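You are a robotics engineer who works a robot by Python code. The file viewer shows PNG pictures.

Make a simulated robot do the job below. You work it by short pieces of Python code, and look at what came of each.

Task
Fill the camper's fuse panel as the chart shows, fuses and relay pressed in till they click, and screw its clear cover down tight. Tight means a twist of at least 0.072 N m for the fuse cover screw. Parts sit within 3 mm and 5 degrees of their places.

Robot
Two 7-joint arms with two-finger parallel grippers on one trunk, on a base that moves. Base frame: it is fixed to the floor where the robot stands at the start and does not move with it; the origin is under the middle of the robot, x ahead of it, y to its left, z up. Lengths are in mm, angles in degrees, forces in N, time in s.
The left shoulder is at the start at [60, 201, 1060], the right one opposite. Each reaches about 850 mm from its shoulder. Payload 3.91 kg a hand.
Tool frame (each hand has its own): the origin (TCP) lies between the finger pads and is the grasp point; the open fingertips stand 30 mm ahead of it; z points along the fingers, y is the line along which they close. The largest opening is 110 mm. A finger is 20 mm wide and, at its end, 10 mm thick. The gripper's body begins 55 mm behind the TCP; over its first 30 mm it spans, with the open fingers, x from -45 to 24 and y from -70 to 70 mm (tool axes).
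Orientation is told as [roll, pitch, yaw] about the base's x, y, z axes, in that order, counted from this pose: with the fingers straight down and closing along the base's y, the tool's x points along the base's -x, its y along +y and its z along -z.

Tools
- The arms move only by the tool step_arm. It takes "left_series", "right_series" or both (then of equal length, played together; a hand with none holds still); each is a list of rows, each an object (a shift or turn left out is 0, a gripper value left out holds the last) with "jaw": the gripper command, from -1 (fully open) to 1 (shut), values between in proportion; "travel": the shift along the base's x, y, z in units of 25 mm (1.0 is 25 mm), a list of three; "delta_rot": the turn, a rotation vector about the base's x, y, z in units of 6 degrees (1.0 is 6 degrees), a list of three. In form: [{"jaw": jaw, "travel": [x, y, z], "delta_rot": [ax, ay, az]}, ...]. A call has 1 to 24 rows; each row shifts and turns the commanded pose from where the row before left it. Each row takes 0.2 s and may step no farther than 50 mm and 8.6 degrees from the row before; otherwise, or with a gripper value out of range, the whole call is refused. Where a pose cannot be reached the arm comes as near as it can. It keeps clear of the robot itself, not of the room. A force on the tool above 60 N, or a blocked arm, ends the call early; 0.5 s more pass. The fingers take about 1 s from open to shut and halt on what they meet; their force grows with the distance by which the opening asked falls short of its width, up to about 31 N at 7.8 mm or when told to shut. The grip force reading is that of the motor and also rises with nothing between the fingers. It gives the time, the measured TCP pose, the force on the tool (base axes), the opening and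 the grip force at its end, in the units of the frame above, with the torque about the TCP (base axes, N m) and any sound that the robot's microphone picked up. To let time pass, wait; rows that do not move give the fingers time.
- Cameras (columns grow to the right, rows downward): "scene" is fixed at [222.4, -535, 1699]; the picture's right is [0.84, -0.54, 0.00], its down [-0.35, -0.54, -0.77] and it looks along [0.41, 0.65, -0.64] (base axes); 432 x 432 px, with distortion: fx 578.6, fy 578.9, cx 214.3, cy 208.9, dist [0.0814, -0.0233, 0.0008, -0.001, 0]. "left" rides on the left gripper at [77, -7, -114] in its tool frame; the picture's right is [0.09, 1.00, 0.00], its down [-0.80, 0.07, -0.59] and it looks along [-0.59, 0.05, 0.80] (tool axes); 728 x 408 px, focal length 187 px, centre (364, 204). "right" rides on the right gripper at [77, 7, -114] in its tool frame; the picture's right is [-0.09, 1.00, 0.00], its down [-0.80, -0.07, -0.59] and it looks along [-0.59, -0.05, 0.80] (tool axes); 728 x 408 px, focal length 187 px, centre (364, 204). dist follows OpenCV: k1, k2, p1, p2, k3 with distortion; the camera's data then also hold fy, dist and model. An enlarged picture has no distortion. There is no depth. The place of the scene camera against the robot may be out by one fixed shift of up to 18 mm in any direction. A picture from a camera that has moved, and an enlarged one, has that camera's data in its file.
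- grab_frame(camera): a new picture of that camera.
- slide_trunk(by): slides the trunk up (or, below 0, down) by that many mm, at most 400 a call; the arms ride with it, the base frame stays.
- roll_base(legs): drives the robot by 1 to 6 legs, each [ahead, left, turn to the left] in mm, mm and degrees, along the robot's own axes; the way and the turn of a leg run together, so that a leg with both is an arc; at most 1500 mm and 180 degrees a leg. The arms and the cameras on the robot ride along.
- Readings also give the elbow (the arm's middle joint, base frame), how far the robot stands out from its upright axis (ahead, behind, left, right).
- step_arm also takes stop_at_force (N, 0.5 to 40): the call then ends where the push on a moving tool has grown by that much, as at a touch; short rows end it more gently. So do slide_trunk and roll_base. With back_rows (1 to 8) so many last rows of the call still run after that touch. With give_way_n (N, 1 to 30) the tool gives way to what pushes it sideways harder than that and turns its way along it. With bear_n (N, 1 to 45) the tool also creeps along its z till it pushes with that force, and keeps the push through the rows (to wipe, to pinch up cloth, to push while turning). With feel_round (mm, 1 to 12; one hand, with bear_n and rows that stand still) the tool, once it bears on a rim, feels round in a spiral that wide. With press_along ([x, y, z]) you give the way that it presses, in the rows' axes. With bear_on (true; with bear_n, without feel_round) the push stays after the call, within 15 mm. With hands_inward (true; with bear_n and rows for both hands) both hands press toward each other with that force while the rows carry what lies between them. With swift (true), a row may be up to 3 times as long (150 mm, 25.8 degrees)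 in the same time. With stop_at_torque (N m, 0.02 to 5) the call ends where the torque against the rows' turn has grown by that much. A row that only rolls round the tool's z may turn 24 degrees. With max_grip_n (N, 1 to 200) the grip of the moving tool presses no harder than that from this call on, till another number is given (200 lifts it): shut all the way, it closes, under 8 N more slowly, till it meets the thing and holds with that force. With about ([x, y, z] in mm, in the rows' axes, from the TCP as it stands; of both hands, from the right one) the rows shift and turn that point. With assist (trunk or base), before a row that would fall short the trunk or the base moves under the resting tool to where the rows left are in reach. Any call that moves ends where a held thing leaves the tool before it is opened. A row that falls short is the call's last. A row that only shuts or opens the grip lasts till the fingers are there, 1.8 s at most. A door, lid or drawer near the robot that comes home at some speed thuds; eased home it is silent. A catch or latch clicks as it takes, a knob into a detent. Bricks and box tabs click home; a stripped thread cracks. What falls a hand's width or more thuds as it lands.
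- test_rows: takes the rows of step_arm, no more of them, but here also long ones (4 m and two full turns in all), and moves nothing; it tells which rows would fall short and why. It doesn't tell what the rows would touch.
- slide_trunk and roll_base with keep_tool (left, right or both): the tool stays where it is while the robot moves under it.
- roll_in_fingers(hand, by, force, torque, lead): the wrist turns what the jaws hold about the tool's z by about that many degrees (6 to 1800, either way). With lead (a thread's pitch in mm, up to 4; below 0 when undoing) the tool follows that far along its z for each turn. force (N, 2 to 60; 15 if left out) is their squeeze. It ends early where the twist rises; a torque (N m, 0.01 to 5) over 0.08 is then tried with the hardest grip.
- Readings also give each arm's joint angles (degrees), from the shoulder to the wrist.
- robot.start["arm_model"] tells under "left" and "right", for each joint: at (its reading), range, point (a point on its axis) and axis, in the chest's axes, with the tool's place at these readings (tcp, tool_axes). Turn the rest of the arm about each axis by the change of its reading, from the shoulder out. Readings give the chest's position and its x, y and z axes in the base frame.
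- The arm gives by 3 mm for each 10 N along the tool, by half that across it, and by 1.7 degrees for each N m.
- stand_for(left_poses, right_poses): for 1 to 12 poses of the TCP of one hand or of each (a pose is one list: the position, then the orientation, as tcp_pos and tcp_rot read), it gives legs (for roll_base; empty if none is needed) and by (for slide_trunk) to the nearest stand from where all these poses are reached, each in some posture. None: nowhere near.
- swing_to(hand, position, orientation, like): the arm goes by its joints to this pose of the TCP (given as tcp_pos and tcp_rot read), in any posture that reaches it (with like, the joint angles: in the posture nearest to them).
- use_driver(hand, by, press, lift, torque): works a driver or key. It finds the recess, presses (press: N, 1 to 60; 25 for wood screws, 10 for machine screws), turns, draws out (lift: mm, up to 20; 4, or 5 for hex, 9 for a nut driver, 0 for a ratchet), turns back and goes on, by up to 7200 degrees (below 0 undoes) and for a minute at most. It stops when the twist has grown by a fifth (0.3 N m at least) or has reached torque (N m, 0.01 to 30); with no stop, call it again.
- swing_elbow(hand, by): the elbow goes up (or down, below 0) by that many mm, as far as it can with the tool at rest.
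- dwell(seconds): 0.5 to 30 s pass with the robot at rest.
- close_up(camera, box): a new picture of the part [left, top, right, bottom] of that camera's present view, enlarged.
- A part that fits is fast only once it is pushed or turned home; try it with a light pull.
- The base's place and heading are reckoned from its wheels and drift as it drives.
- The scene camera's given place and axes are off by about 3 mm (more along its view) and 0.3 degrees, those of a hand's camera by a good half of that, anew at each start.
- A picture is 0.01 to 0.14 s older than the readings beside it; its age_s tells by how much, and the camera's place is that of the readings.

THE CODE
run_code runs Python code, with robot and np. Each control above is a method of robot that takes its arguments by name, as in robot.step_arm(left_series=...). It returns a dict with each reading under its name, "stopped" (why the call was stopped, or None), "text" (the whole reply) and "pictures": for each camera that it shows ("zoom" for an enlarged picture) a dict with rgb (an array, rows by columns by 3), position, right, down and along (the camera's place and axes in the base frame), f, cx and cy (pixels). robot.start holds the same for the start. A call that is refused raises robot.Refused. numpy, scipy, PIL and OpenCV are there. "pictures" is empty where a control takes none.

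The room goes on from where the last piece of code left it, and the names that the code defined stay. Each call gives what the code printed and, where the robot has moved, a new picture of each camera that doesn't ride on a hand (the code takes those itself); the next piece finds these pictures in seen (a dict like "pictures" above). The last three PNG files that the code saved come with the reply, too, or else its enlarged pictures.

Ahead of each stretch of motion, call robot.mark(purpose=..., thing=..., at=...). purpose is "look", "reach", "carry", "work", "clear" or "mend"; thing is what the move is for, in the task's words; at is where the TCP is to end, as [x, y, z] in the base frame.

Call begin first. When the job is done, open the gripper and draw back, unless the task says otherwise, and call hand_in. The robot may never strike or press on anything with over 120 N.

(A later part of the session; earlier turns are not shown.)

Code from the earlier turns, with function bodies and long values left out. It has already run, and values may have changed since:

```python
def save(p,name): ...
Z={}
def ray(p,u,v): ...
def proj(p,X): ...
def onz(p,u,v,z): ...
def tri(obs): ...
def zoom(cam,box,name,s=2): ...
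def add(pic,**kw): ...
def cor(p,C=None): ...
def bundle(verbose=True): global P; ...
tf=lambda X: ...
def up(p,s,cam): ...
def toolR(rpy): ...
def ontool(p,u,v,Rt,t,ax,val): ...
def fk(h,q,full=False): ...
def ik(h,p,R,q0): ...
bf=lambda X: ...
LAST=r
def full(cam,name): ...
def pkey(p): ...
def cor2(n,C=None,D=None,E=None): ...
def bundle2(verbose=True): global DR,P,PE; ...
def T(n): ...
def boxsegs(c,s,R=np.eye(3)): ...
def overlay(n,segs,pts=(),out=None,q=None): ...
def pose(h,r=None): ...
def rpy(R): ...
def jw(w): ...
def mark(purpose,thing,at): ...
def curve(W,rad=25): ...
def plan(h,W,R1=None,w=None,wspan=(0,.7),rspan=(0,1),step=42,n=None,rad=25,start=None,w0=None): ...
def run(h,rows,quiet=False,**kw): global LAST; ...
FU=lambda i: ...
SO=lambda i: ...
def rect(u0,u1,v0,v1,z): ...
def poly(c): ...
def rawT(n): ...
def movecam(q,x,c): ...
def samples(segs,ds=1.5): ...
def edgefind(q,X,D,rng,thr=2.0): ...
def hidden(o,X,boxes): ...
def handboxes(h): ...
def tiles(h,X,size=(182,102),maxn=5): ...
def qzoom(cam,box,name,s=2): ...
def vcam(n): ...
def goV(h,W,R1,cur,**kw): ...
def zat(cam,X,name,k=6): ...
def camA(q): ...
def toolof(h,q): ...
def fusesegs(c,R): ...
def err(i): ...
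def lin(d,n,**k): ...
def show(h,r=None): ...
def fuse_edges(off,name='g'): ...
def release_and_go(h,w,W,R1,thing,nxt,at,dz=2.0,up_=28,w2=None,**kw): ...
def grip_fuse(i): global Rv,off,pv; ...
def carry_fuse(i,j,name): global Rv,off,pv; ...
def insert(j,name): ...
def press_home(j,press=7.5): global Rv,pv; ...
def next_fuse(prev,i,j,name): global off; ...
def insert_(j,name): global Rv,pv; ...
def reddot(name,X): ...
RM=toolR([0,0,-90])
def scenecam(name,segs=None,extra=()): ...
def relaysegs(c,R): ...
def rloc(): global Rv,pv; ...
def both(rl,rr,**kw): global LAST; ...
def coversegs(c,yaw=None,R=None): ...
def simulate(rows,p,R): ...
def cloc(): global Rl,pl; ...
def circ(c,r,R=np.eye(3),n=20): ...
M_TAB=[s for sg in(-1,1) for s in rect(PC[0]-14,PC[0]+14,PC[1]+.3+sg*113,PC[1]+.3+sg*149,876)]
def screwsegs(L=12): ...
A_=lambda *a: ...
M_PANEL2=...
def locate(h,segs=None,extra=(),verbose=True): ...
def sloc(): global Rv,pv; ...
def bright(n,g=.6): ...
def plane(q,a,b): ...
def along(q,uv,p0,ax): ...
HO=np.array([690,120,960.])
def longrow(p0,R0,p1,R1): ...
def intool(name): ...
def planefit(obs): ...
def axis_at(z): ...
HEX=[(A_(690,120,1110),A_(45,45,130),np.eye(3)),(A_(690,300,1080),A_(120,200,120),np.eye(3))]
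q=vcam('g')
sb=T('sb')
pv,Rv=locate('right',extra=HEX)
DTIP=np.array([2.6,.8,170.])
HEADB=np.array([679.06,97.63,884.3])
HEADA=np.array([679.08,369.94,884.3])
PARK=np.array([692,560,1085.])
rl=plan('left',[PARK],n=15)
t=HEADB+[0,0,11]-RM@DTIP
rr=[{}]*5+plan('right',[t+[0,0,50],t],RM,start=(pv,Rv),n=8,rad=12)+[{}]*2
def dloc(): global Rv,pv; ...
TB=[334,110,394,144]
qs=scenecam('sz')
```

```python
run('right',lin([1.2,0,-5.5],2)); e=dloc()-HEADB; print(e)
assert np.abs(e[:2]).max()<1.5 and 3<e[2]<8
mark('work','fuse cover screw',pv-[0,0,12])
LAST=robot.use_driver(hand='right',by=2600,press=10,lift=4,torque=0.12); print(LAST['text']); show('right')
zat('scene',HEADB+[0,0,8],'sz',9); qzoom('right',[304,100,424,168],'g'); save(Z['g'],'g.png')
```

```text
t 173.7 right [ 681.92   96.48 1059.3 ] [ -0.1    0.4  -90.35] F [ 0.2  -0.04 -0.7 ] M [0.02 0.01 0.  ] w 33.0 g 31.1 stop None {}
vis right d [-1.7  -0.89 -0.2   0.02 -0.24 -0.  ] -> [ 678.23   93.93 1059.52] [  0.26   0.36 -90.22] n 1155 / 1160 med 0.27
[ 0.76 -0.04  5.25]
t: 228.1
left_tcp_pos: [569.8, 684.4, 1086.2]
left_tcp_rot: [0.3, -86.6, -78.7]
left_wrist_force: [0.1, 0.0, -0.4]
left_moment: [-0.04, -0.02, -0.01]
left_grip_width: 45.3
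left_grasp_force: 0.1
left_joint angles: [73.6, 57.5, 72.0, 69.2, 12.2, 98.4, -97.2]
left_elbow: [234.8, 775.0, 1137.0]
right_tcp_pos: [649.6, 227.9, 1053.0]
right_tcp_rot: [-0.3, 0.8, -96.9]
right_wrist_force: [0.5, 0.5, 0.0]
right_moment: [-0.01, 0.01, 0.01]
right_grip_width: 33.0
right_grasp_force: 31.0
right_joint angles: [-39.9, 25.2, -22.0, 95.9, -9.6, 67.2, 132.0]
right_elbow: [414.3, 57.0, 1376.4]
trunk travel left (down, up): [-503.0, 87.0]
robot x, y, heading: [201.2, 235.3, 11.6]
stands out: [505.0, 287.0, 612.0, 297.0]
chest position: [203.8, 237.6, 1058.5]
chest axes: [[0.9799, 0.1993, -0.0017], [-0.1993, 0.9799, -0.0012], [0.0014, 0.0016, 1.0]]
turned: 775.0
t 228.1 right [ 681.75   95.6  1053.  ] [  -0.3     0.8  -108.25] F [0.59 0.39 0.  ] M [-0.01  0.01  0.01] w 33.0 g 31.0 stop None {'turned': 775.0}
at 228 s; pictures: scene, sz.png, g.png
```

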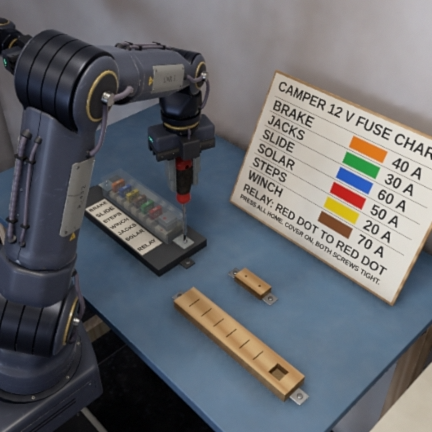

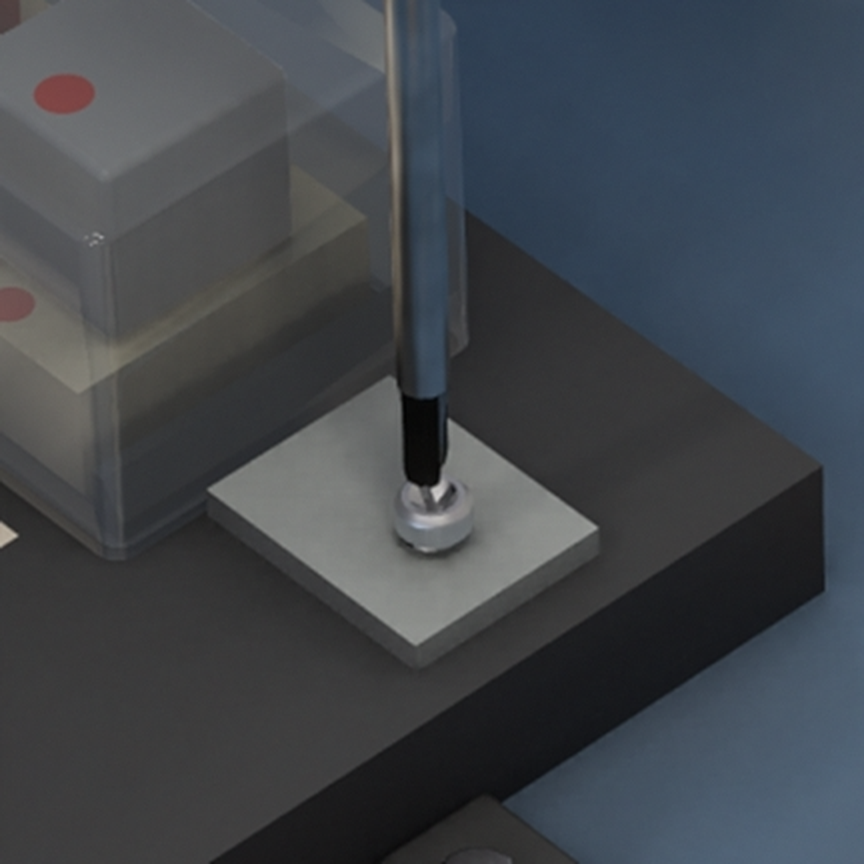

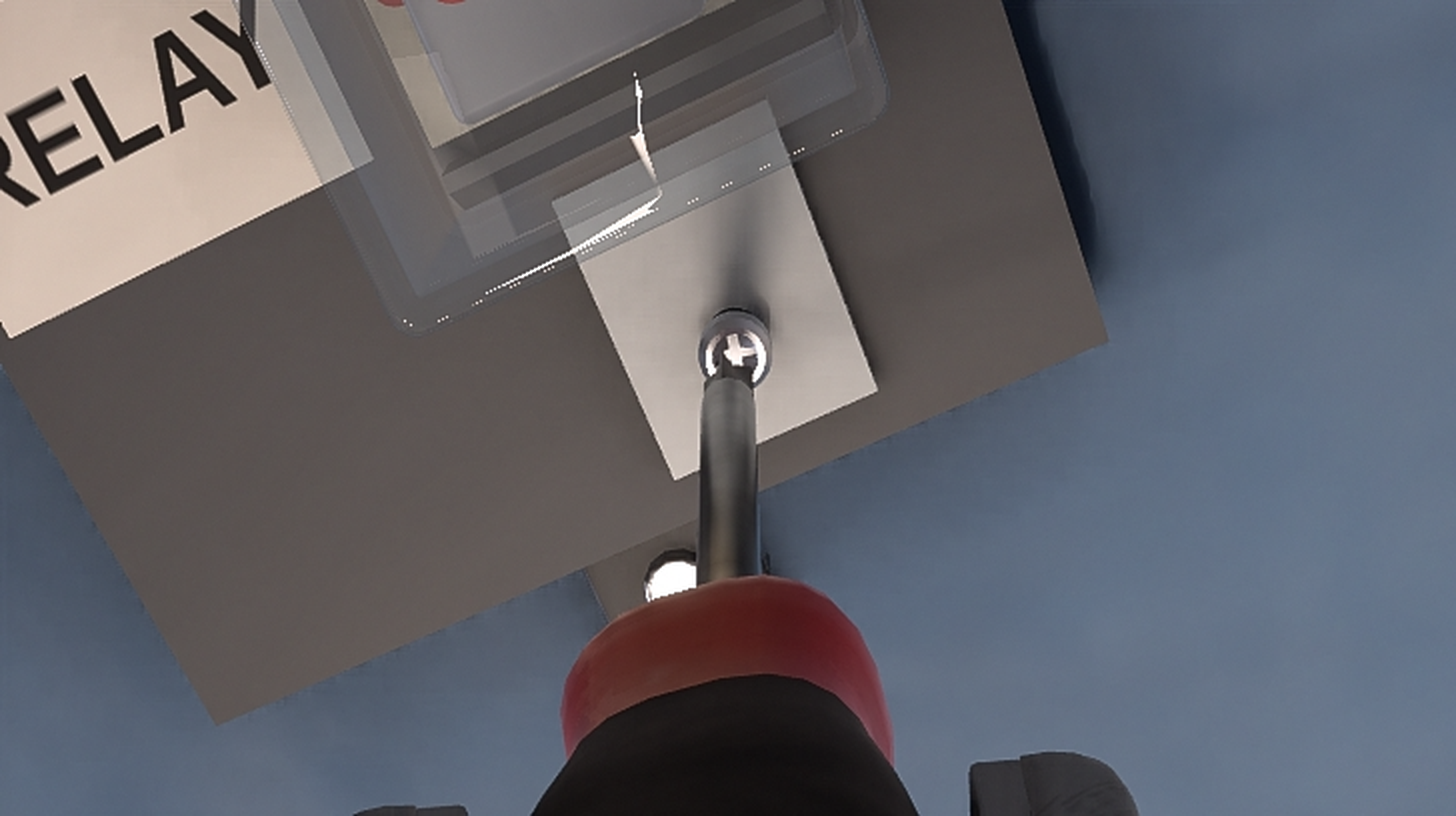

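```python
def drive(by=2000,torque=.12,H=HEADB):
    global LAST
    LAST=robot.use_driver(hand='right',by=by,press=10,lift=4,torque=torque); print(LAST['text'].split('chest axes')[1].split('\n',1)[1]); show('right'); print(LAST['right_joint angles'])
    zat('scene',H+[0,0,8],'sz',9); qzoom('right',[304,100,424,168],'g'); save(Z['g'],'g.png')
print(dloc()-HEADB)
drive()
```

```text
vis right d [-3.57 -0.86 -0.93  0.09 -0.23  0.02] -> [ 676.15   93.45 1053.99] [   0.03    0.74 -108.16] n 1052 / 1116 med 0.28
[-0.58  0.1  -0.26]
turned: 1074.0
stopped: the twist has grown
t 273.1 right [ 681.96   94.64 1045.6 ] [ -0.3    1.2  -92.25] F [-0.14 -0.69 -1.4 ] M [-0.02  0.05  0.03] w 32.8 g 30.9 stop the twist has grown {'turned': 1074.0}
[-40.1, 26.1, -23.2, 96.3, -8.5, 66.0, 114.8]
at 273 s; pictures: scene, sz.png, g.png
```

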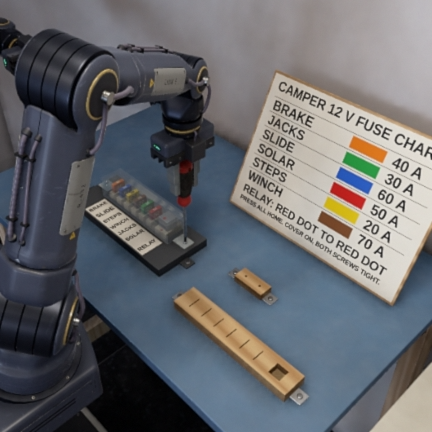

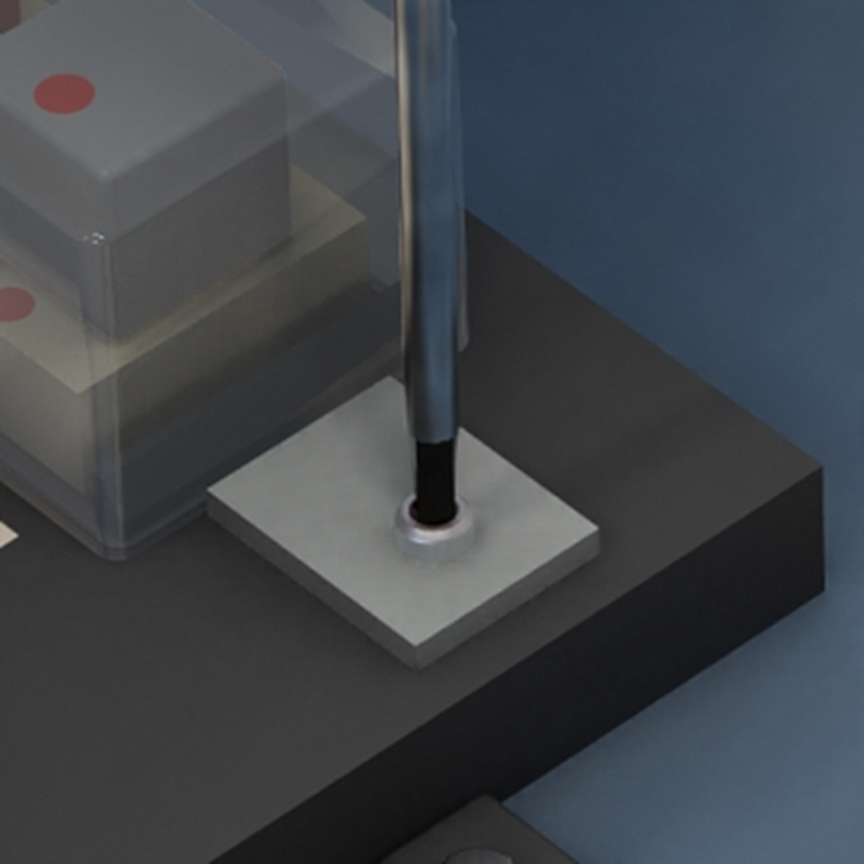

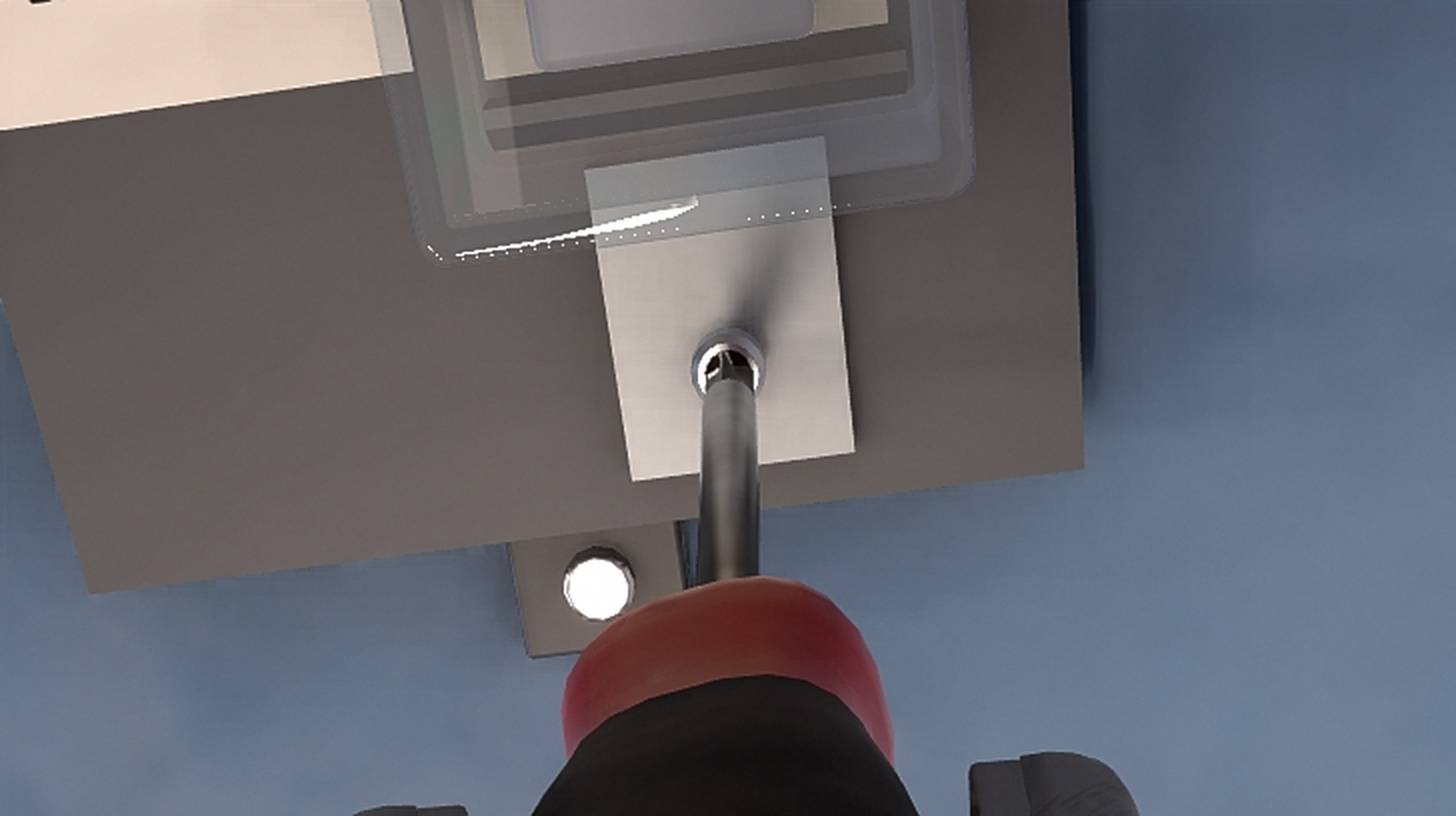

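```python
r=robot.grab_frame(camera='right'); print(r.keys()); print(r['text'][:600])
print(dloc()-HEADB)
save(Z['sz'],'sz.png')
```

```text
dict_keys(['stopped', 'text', 'taken', 'pictures'])
taken
vis right d [-1.82 -1.08  0.32  0.15 -0.26 -0.05] -> [ 678.62   92.47 1046.47] [ -0.04   1.03 -92.08] n 1040 / 1041 med 0.27
[ 0.45  0.46 -7.76]
at 273 s; pictures: sz.png
```

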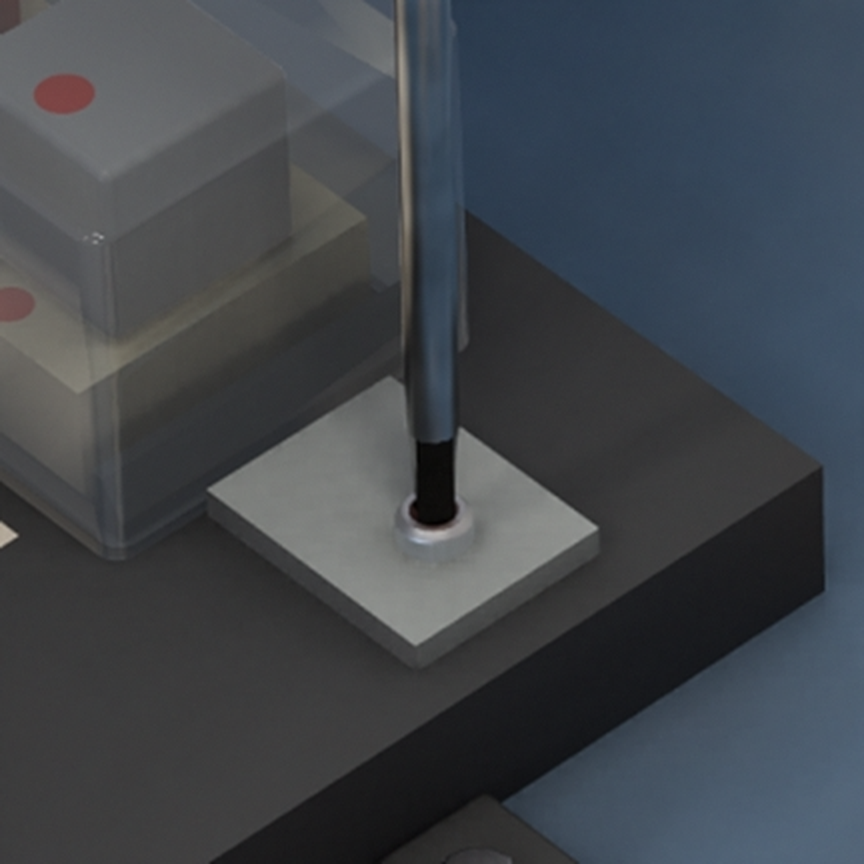

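```python
def proof(tq=.11):
    p,R=pose('right'); z=R[:,2]
    run('right',lin(z*4.5,2))
    rows=[{'delta_rot':[float(x) for x in bf(z)*1.0/6]} for _ in range(22)]
    run('right',rows,stop_at_torque=tq)
    print('twist',-tf(LAST['right_moment'])@z)
proof()
zat('scene',HEADB+[0,0,8],'sz',9); qzoom('right',TB,'g'); save(Z['g'],'g.png')
```

```text
t 274.0 right [ 682.61   94.82 1046.3 ] [ -0.7    1.3  -92.45] F [-1.55 -0.1  11.5 ] M [-0.03  0.21 -0.01] w 32.8 g 31.0 stop None {}
t 275.6 right [ 682.92   95.87 1045.4 ] [ -0.7    0.9  -95.85] F [ 0.1  -0.02 -1.7 ] M [-0.02  0.04  0.04] w 32.8 g 31.1 stop stopped in row 6 (right hand): the torque grew by the amount asked; the commanded pose is now the measured one {}
twist 0.03914069900751496
at 276 s; pictures: scene, sz.png, g.png
```

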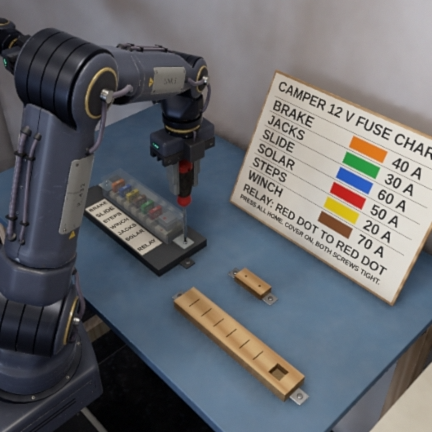

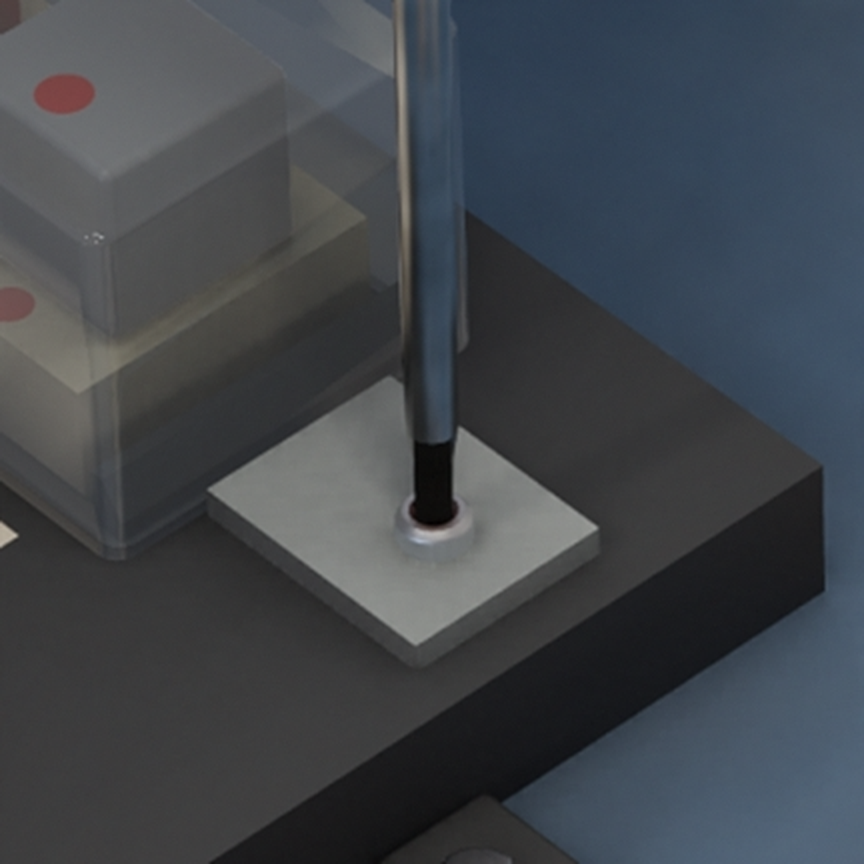

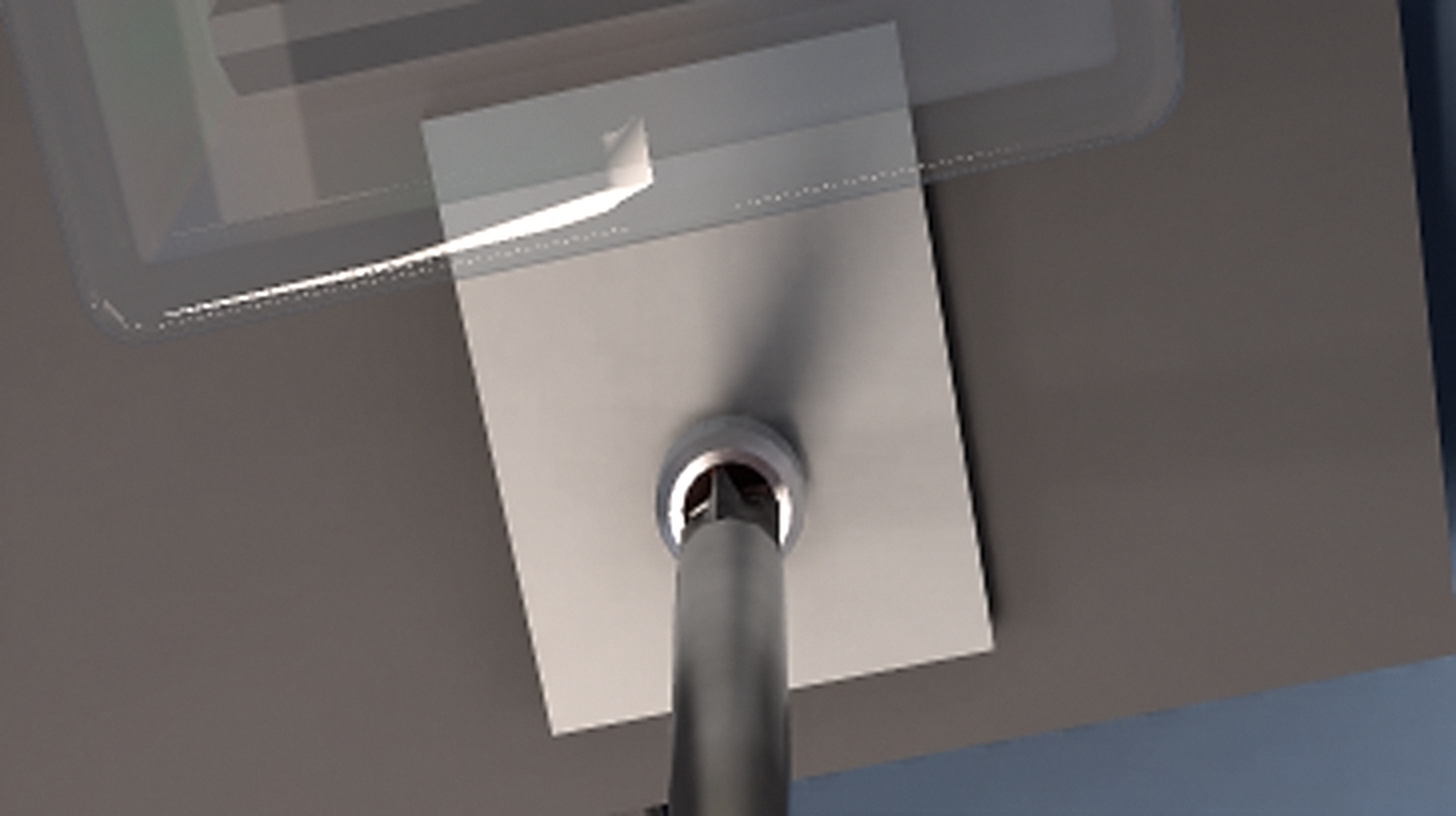

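```python
def hold_read(deg):
    p,R=pose('right'); z=R[:,2]
    run('right',lin(z*4.5,2)+[{'delta_rot':[float(x) for x in bf(z)*deg/3/6]} for _ in range(3)])
    m=[-tf(LAST['right_moment'])@z]
    for _ in range(2):
        r=robot.dwell(seconds=.5); m.append(-tf(r['right_moment'])@z)
    print('twist',np.array(m),r['right_wrist_force'],r.get('heard'))
hold_read(2.0)
```

```text
t 276.8 right [ 682.83   95.89 1045.3 ] [ -0.5    0.9  -97.35] F [-1.49 -0.82 11.2 ] M [-0.08  0.22  0.17] w 32.8 g 30.7 stop None {}
twist [0.17 0.14 0.09] [-1.2, -0.6, 11.1] None
at 278 s; pictures: scene
```

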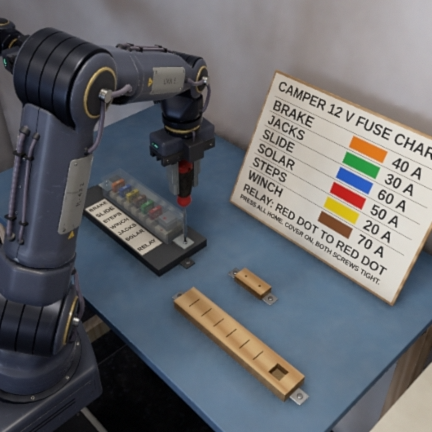

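```python
dloc()
t=HEADA+[0,0,11]-RM@DTIP
mark('reach','fuse cover screw',t)
rows=plan('right',[pv+[0,0,66],t+[0,0,47],t],RM,start=(pv-[0,0,4.5],Rv),rad=16,rspan=(.15,.8))
rows[0]['delta_rot'][2]+=0.5/6
for p,R in simulate(rows,pv-[0,0,4.5],Rv): print(p+R@DTIP,end=' ')
tx=robot.test_rows(right_series=rows)['text']; print(tx); assert tx.startswith('every')
run('right',rows); e=dloc()-HEADA; print(e)
qzoom('right',TB,'g'); overlay('g',M_TAB+M_PANEL2,[pv+Rv@DTIP,HEADA],q=vcam('g'))
zat('scene',HEADB+[0,0,8],'sz',9); zat('scene',HEADA+[0,0,8],'sz2',9);
```

```text
vis right d [-2.45 -0.06 -0.1   0.13 -0.3  -0.01] -> [ 678.8    93.5  1046.24] [ -0.24   0.71 -97.5 ] n 1031 / 1034 med 0.26
[679.45  98.17 877.28] [679.45  98.17 892.67] [679.44  98.03 916.3 ] [679.42 110.49 940.05] [679.36 145.23 942.28] [679.3  183.43 942.28] [679.23 223.28 942.28] [679.18 263.13 942.29] [679.13 301.36 942.29] [679.08 336.32 942.29] [679.04 365.55 938.66] [679.04 369.94 916.19] [679.04 369.94 900.8 ] [679.04 369.94 895.3 ] every row is in reach
t 281.0 right [ 682.58  367.55 1063.4 ] [  0.     0.5  -90.25] F [-0.02 -0.1   0.1 ] M [ 0.01  0.03 -0.01] w 32.8 g 31.0 stop None {}
vis right d [-0.85  0.84 -0.44 -0.14  0.01  0.06] -> [ 679.09  365.7  1063.53] [  0.04   0.02 -90.05] n 232 / 232 med 0.27
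[ 0.92 -1.59  9.23]
at 281 s; pictures: scene, g.png, sz.png, sz2.png
```

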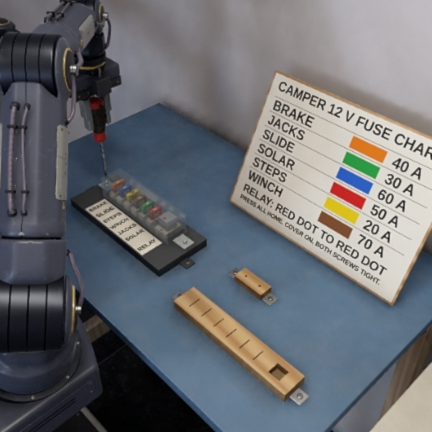

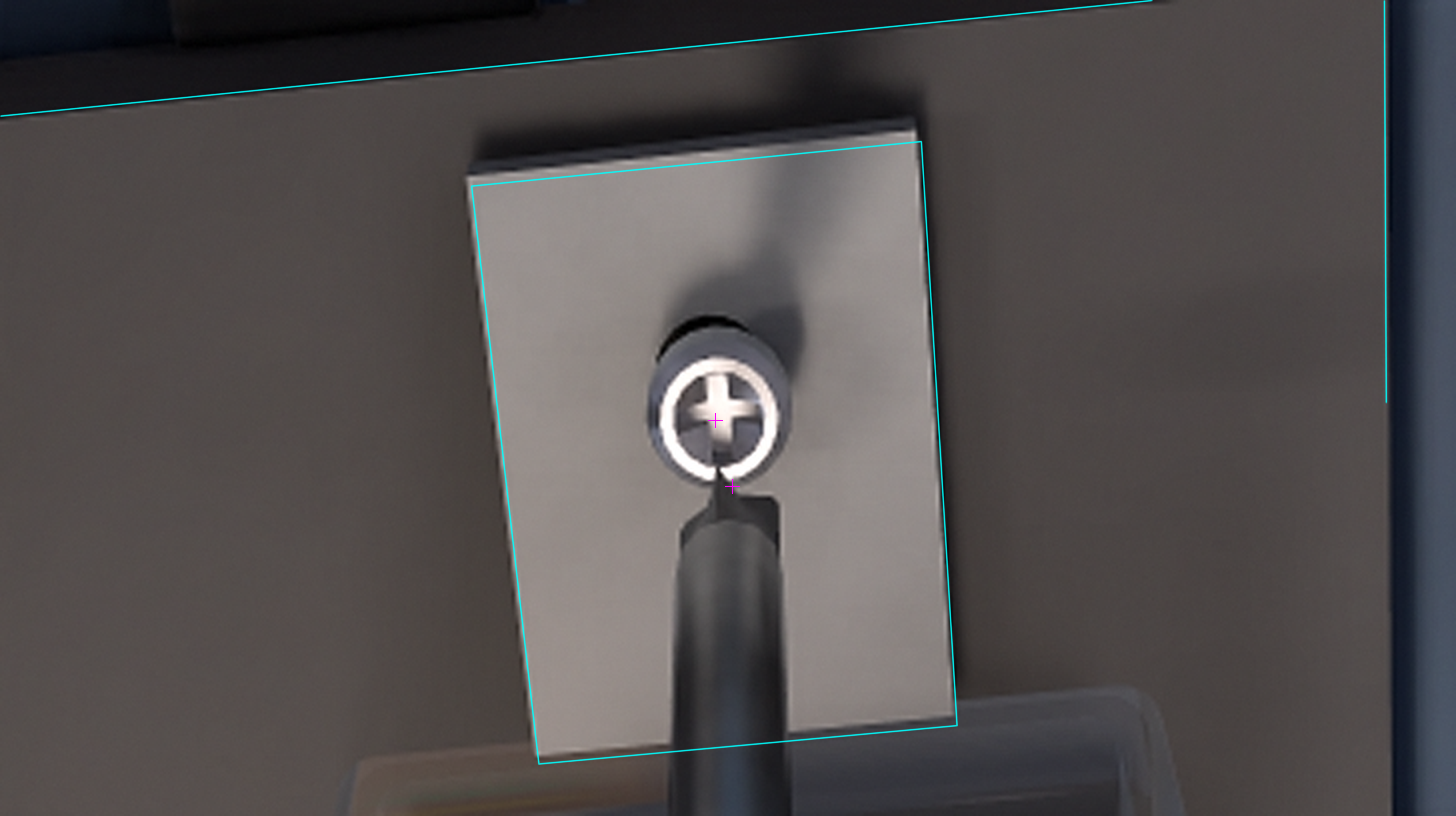

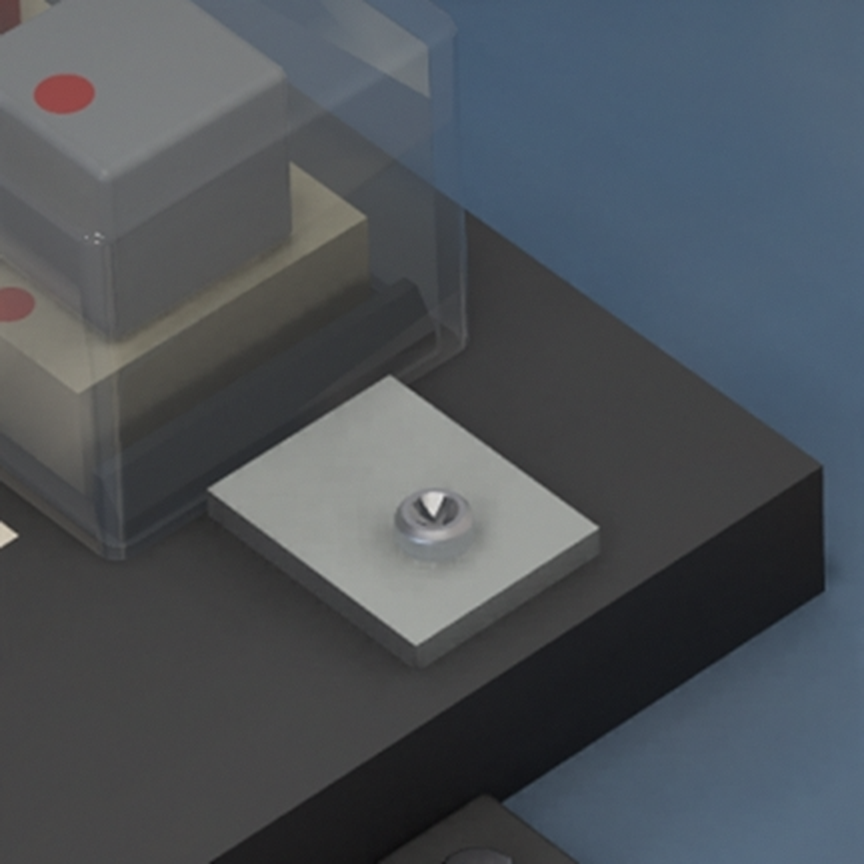

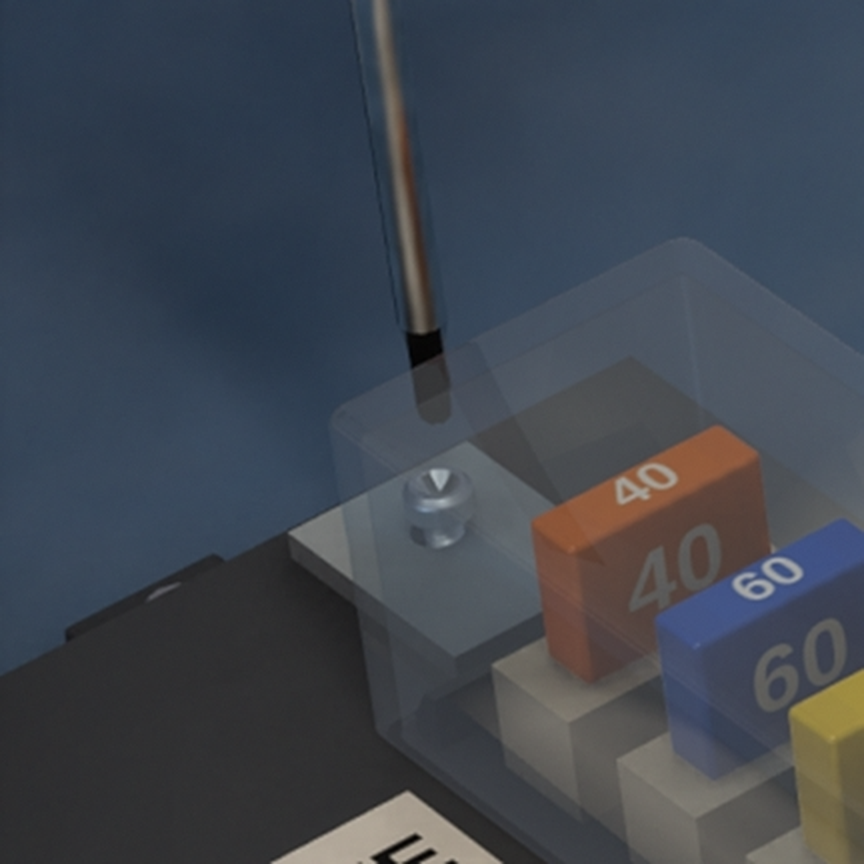

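```python
run('right',lin([-.5,1.4,-4.5],2)); e=dloc()-HEADA; print(e)
assert np.abs(e[:2]).max()<1.5 and 2.5<e[2]<8
mark('work','fuse cover screw',pv-[0,0,12])
drive(2600,.12,HEADA)
```

```text
t 281.9 right [ 681.84  369.44 1058.  ] [ -0.2    0.2  -89.75] F [-0.61  1.04 -0.8 ] M [ 0.01 -0.01  0.  ] w 32.8 g 30.7 stop None {}
vis right d [-0.68  0.41 -0.59 -0.13 -0.01  0.01] -> [ 677.82  367.48 1059.25] [  0.04  -0.03 -89.54] n 226 / 229 med 0.28
[-0.35  0.06  4.95]
turned: 836.0
t 336.4 right [ 683.02  367.16 1052.9 ] [  -0.6     0.7  -104.65] F [ 0.51 -0.51 -0.7 ] M [ 0.02 -0.01 -0.01] w 32.8 g 30.8 stop None {'turned': 836.0}
[-60.7, 58.0, -27.7, 59.4, 9.6, 79.8, 144.3]
at 336 s; pictures: scene, sz.png, g.png
```

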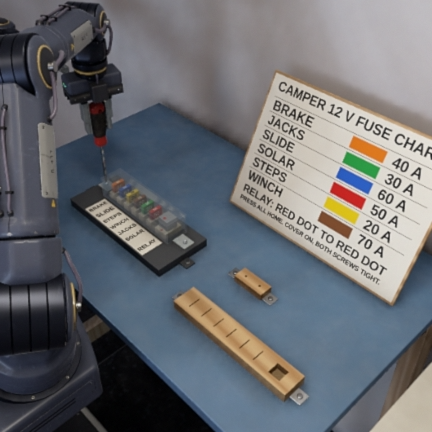

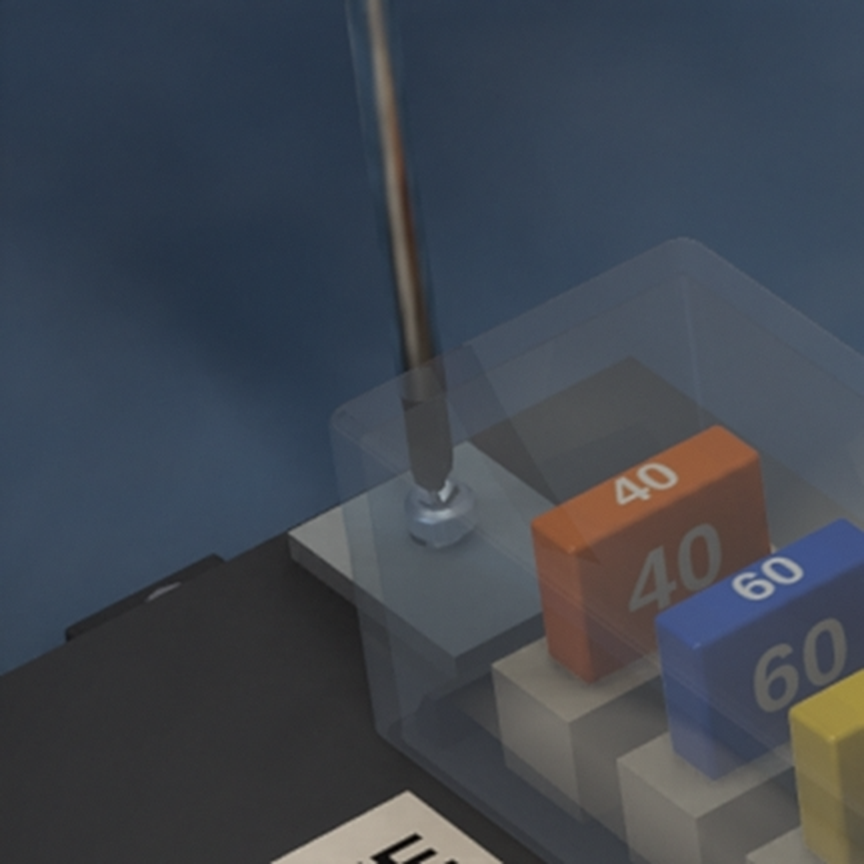

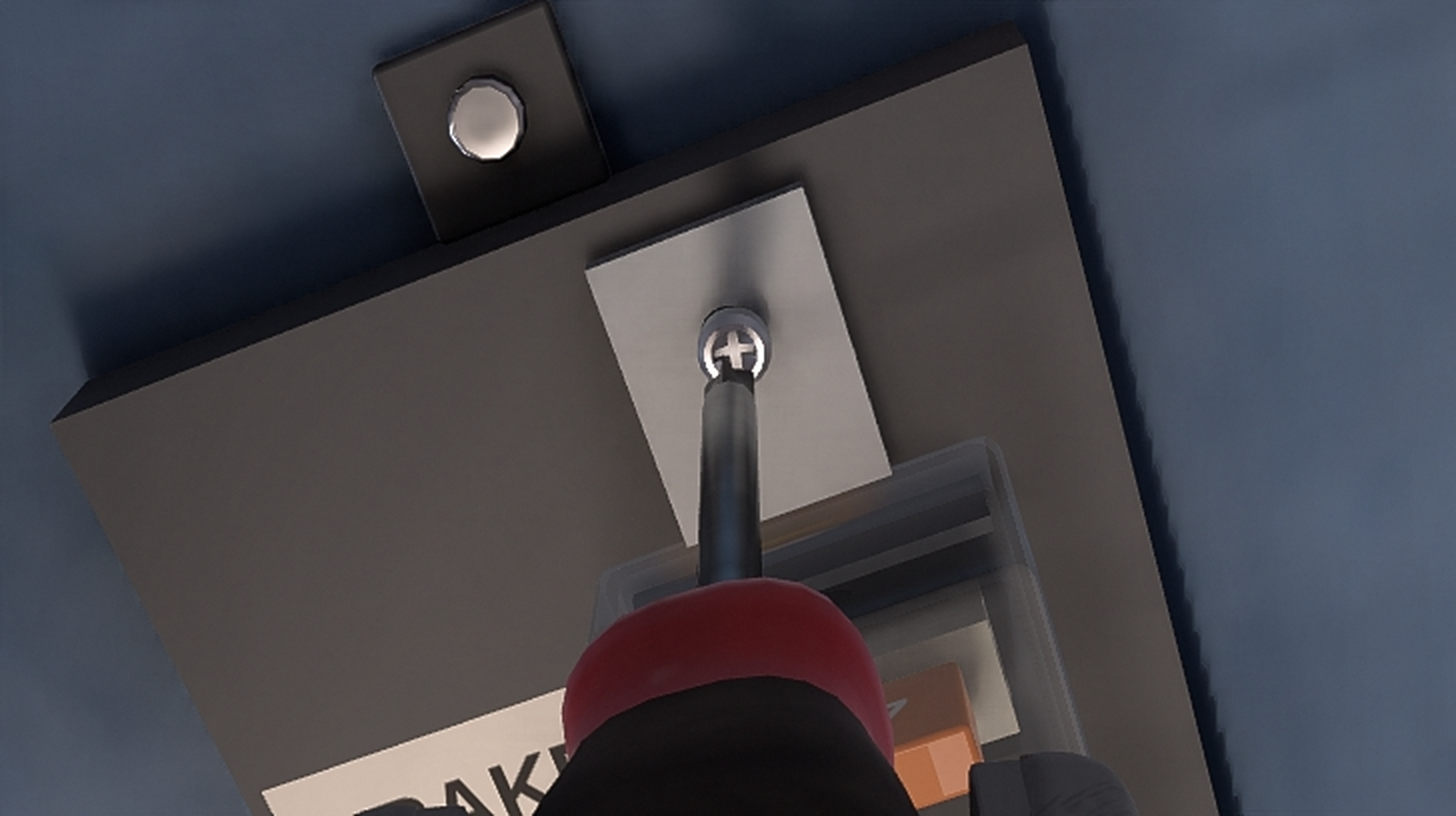

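```python
drive(2000,.12,HEADA)
```

```text
turned: 1024.0
stopped: the twist has grown
t 382.3 right [ 681.96  367.48 1045.9 ] [  0.1    1.   -31.65] F [ 0.16 -0.24  0.  ] M [-0.04  0.05 -0.05] w 32.8 g 30.8 stop the twist has grown {'turned': 1024.0}
[-54.7, 56.9, -14.9, 59.2, -0.6, 79.3, 76.9]
at 382 s; pictures: scene, sz.png, g.png
```

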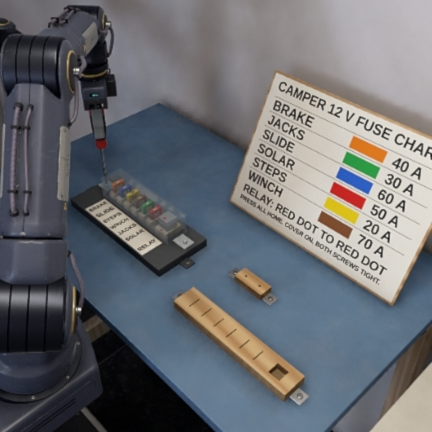

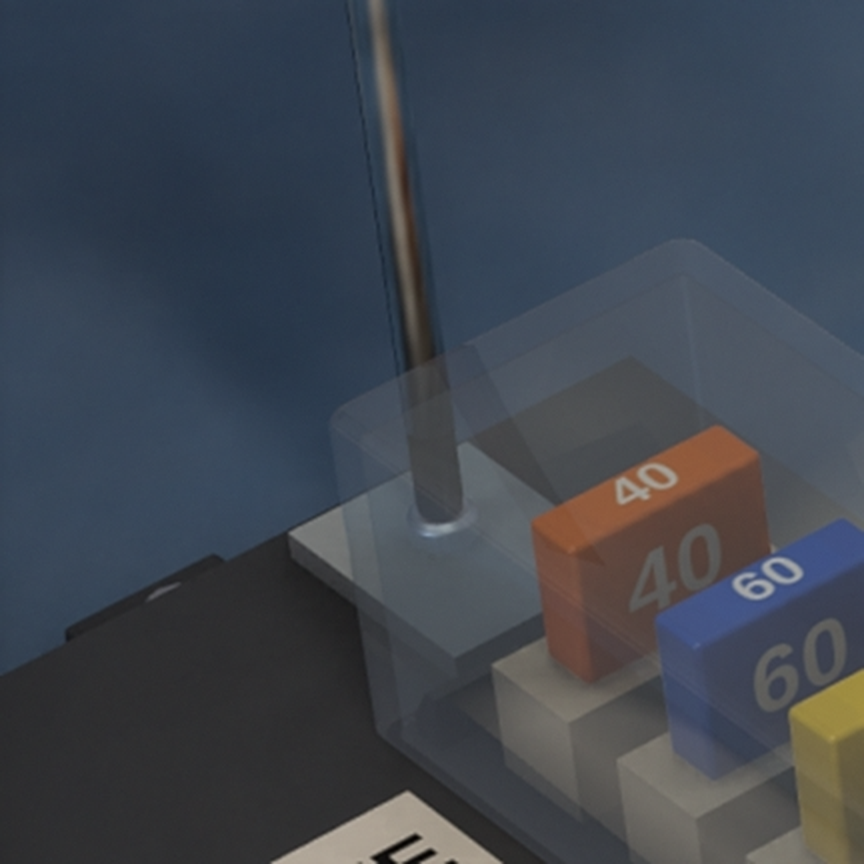

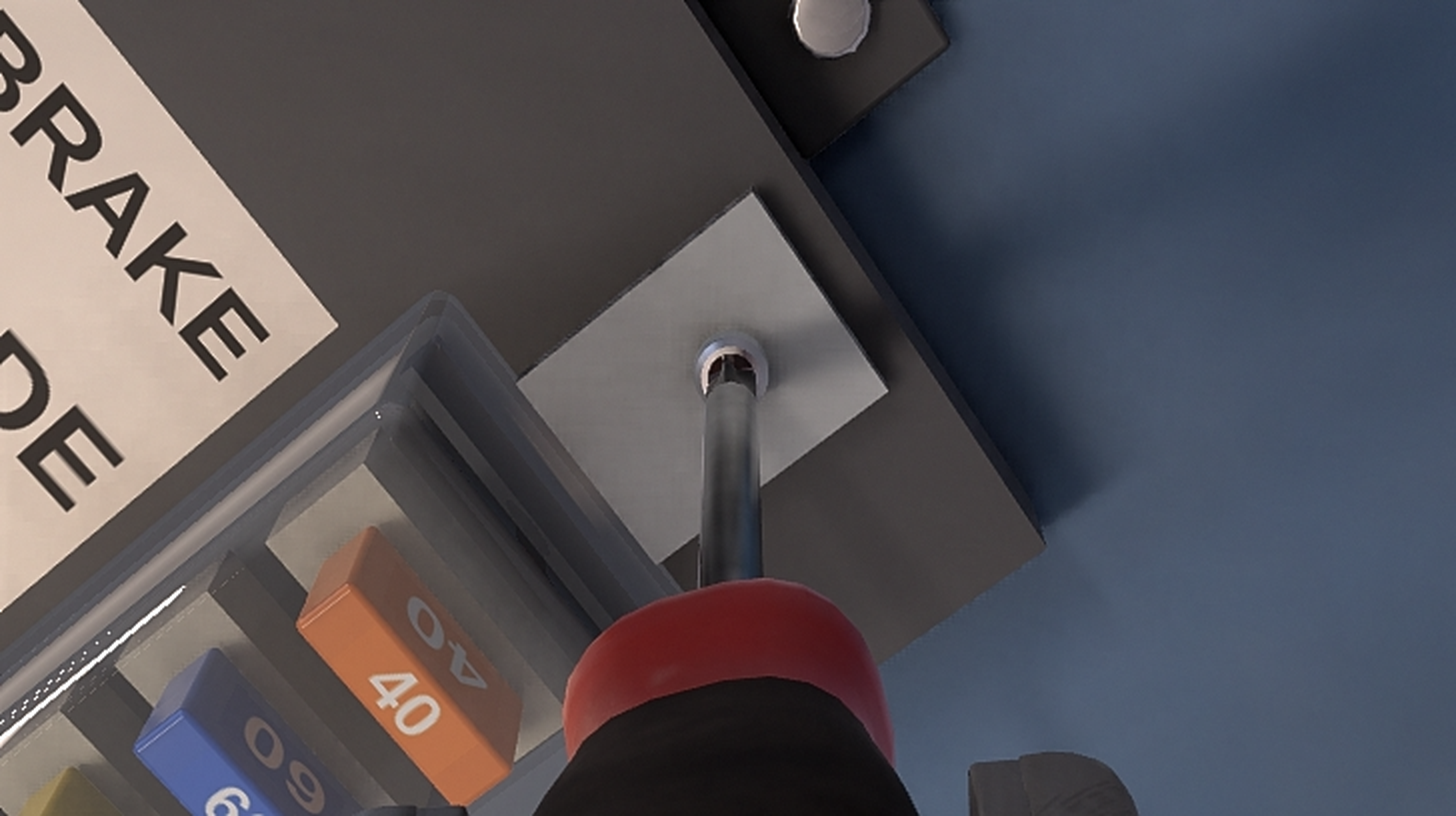

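```python
hold_read(5.5)
```

```text
t 383.8 right [ 681.56  367.56 1045.6 ] [  0.1    0.9  -36.75] F [-1.43 -0.53 10.1 ] M [-0.13  0.14  0.07] w 32.8 g 30.8 stop None {}
twist [0.07 0.05 0.02] [0.0, -0.7, 9.6] None
at 385 s; pictures: scene
```

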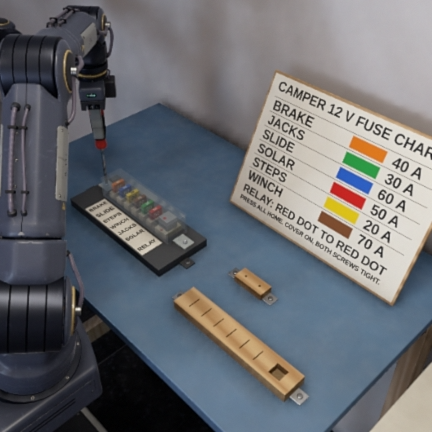

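```python
def more(deg,n=2):
    p,R=pose('right'); z=R[:,2]
    run('right',[{'delta_rot':[float(x) for x in bf(z)*deg/n/6]} for _ in range(n)])
    m=[-tf(LAST['right_moment'])@z]
    r=robot.dwell(seconds=.5); m.append(-tf(r['right_moment'])@z)
    print('twist',np.array(m),r['right_wrist_force'],r.get('heard'))
more(2)
```

```text
t 385.4 right [ 682.    367.67 1045.6 ] [ -0.1    1.   -38.95] F [-0.1   0.02  7.9 ] M [-0.03  0.02  0.02] w 32.8 g 31.8 stop None {}
twist [0.02 0.06] [-0.5, 0.4, 8.2] None
at 386 s; pictures: scene
```

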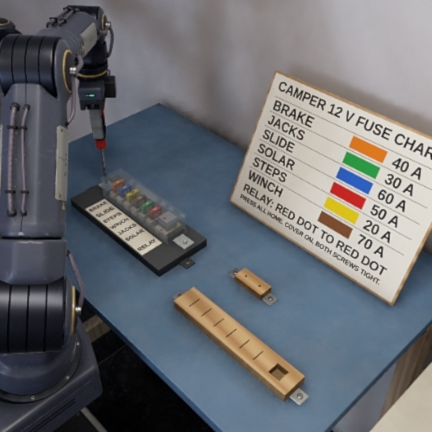

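```python
p,R=pose('right'); z=R[:,2]
for k in range(6):
    run('right',[{'delta_rot':[float(x) for x in bf(z)*1.5/6],'travel':[float(x) for x in bf(z)*(.4 if k==0 else 0)/25]} for _ in range(2)])
    m=-tf(LAST['right_moment'])@z; print('twist',round(m,3))
    if m>=.1: break
zat('scene',HEADA+[0,0,8],'sz',9); qzoom('right',TB,'g'); save(Z['g'],'g.png')
```

```text
t 386.6 right [ 681.68  367.12 1045.6 ] [  0.1    1.1  -41.65] F [-0.47 -0.82  9.9 ] M [-0.04  0.06  0.05] w 32.8 g 31.2 stop None {}
twist 0.049
t 387.3 right [ 682.33  367.3  1044.8 ] [  0.2    1.2  -44.65] F [-0.8  -0.45  9.5 ] M [-0.06  0.07  0.25] w 32.8 g 30.9 stop None {}
twist 0.248
at 387 s; pictures: scene, sz.png, g.png
```

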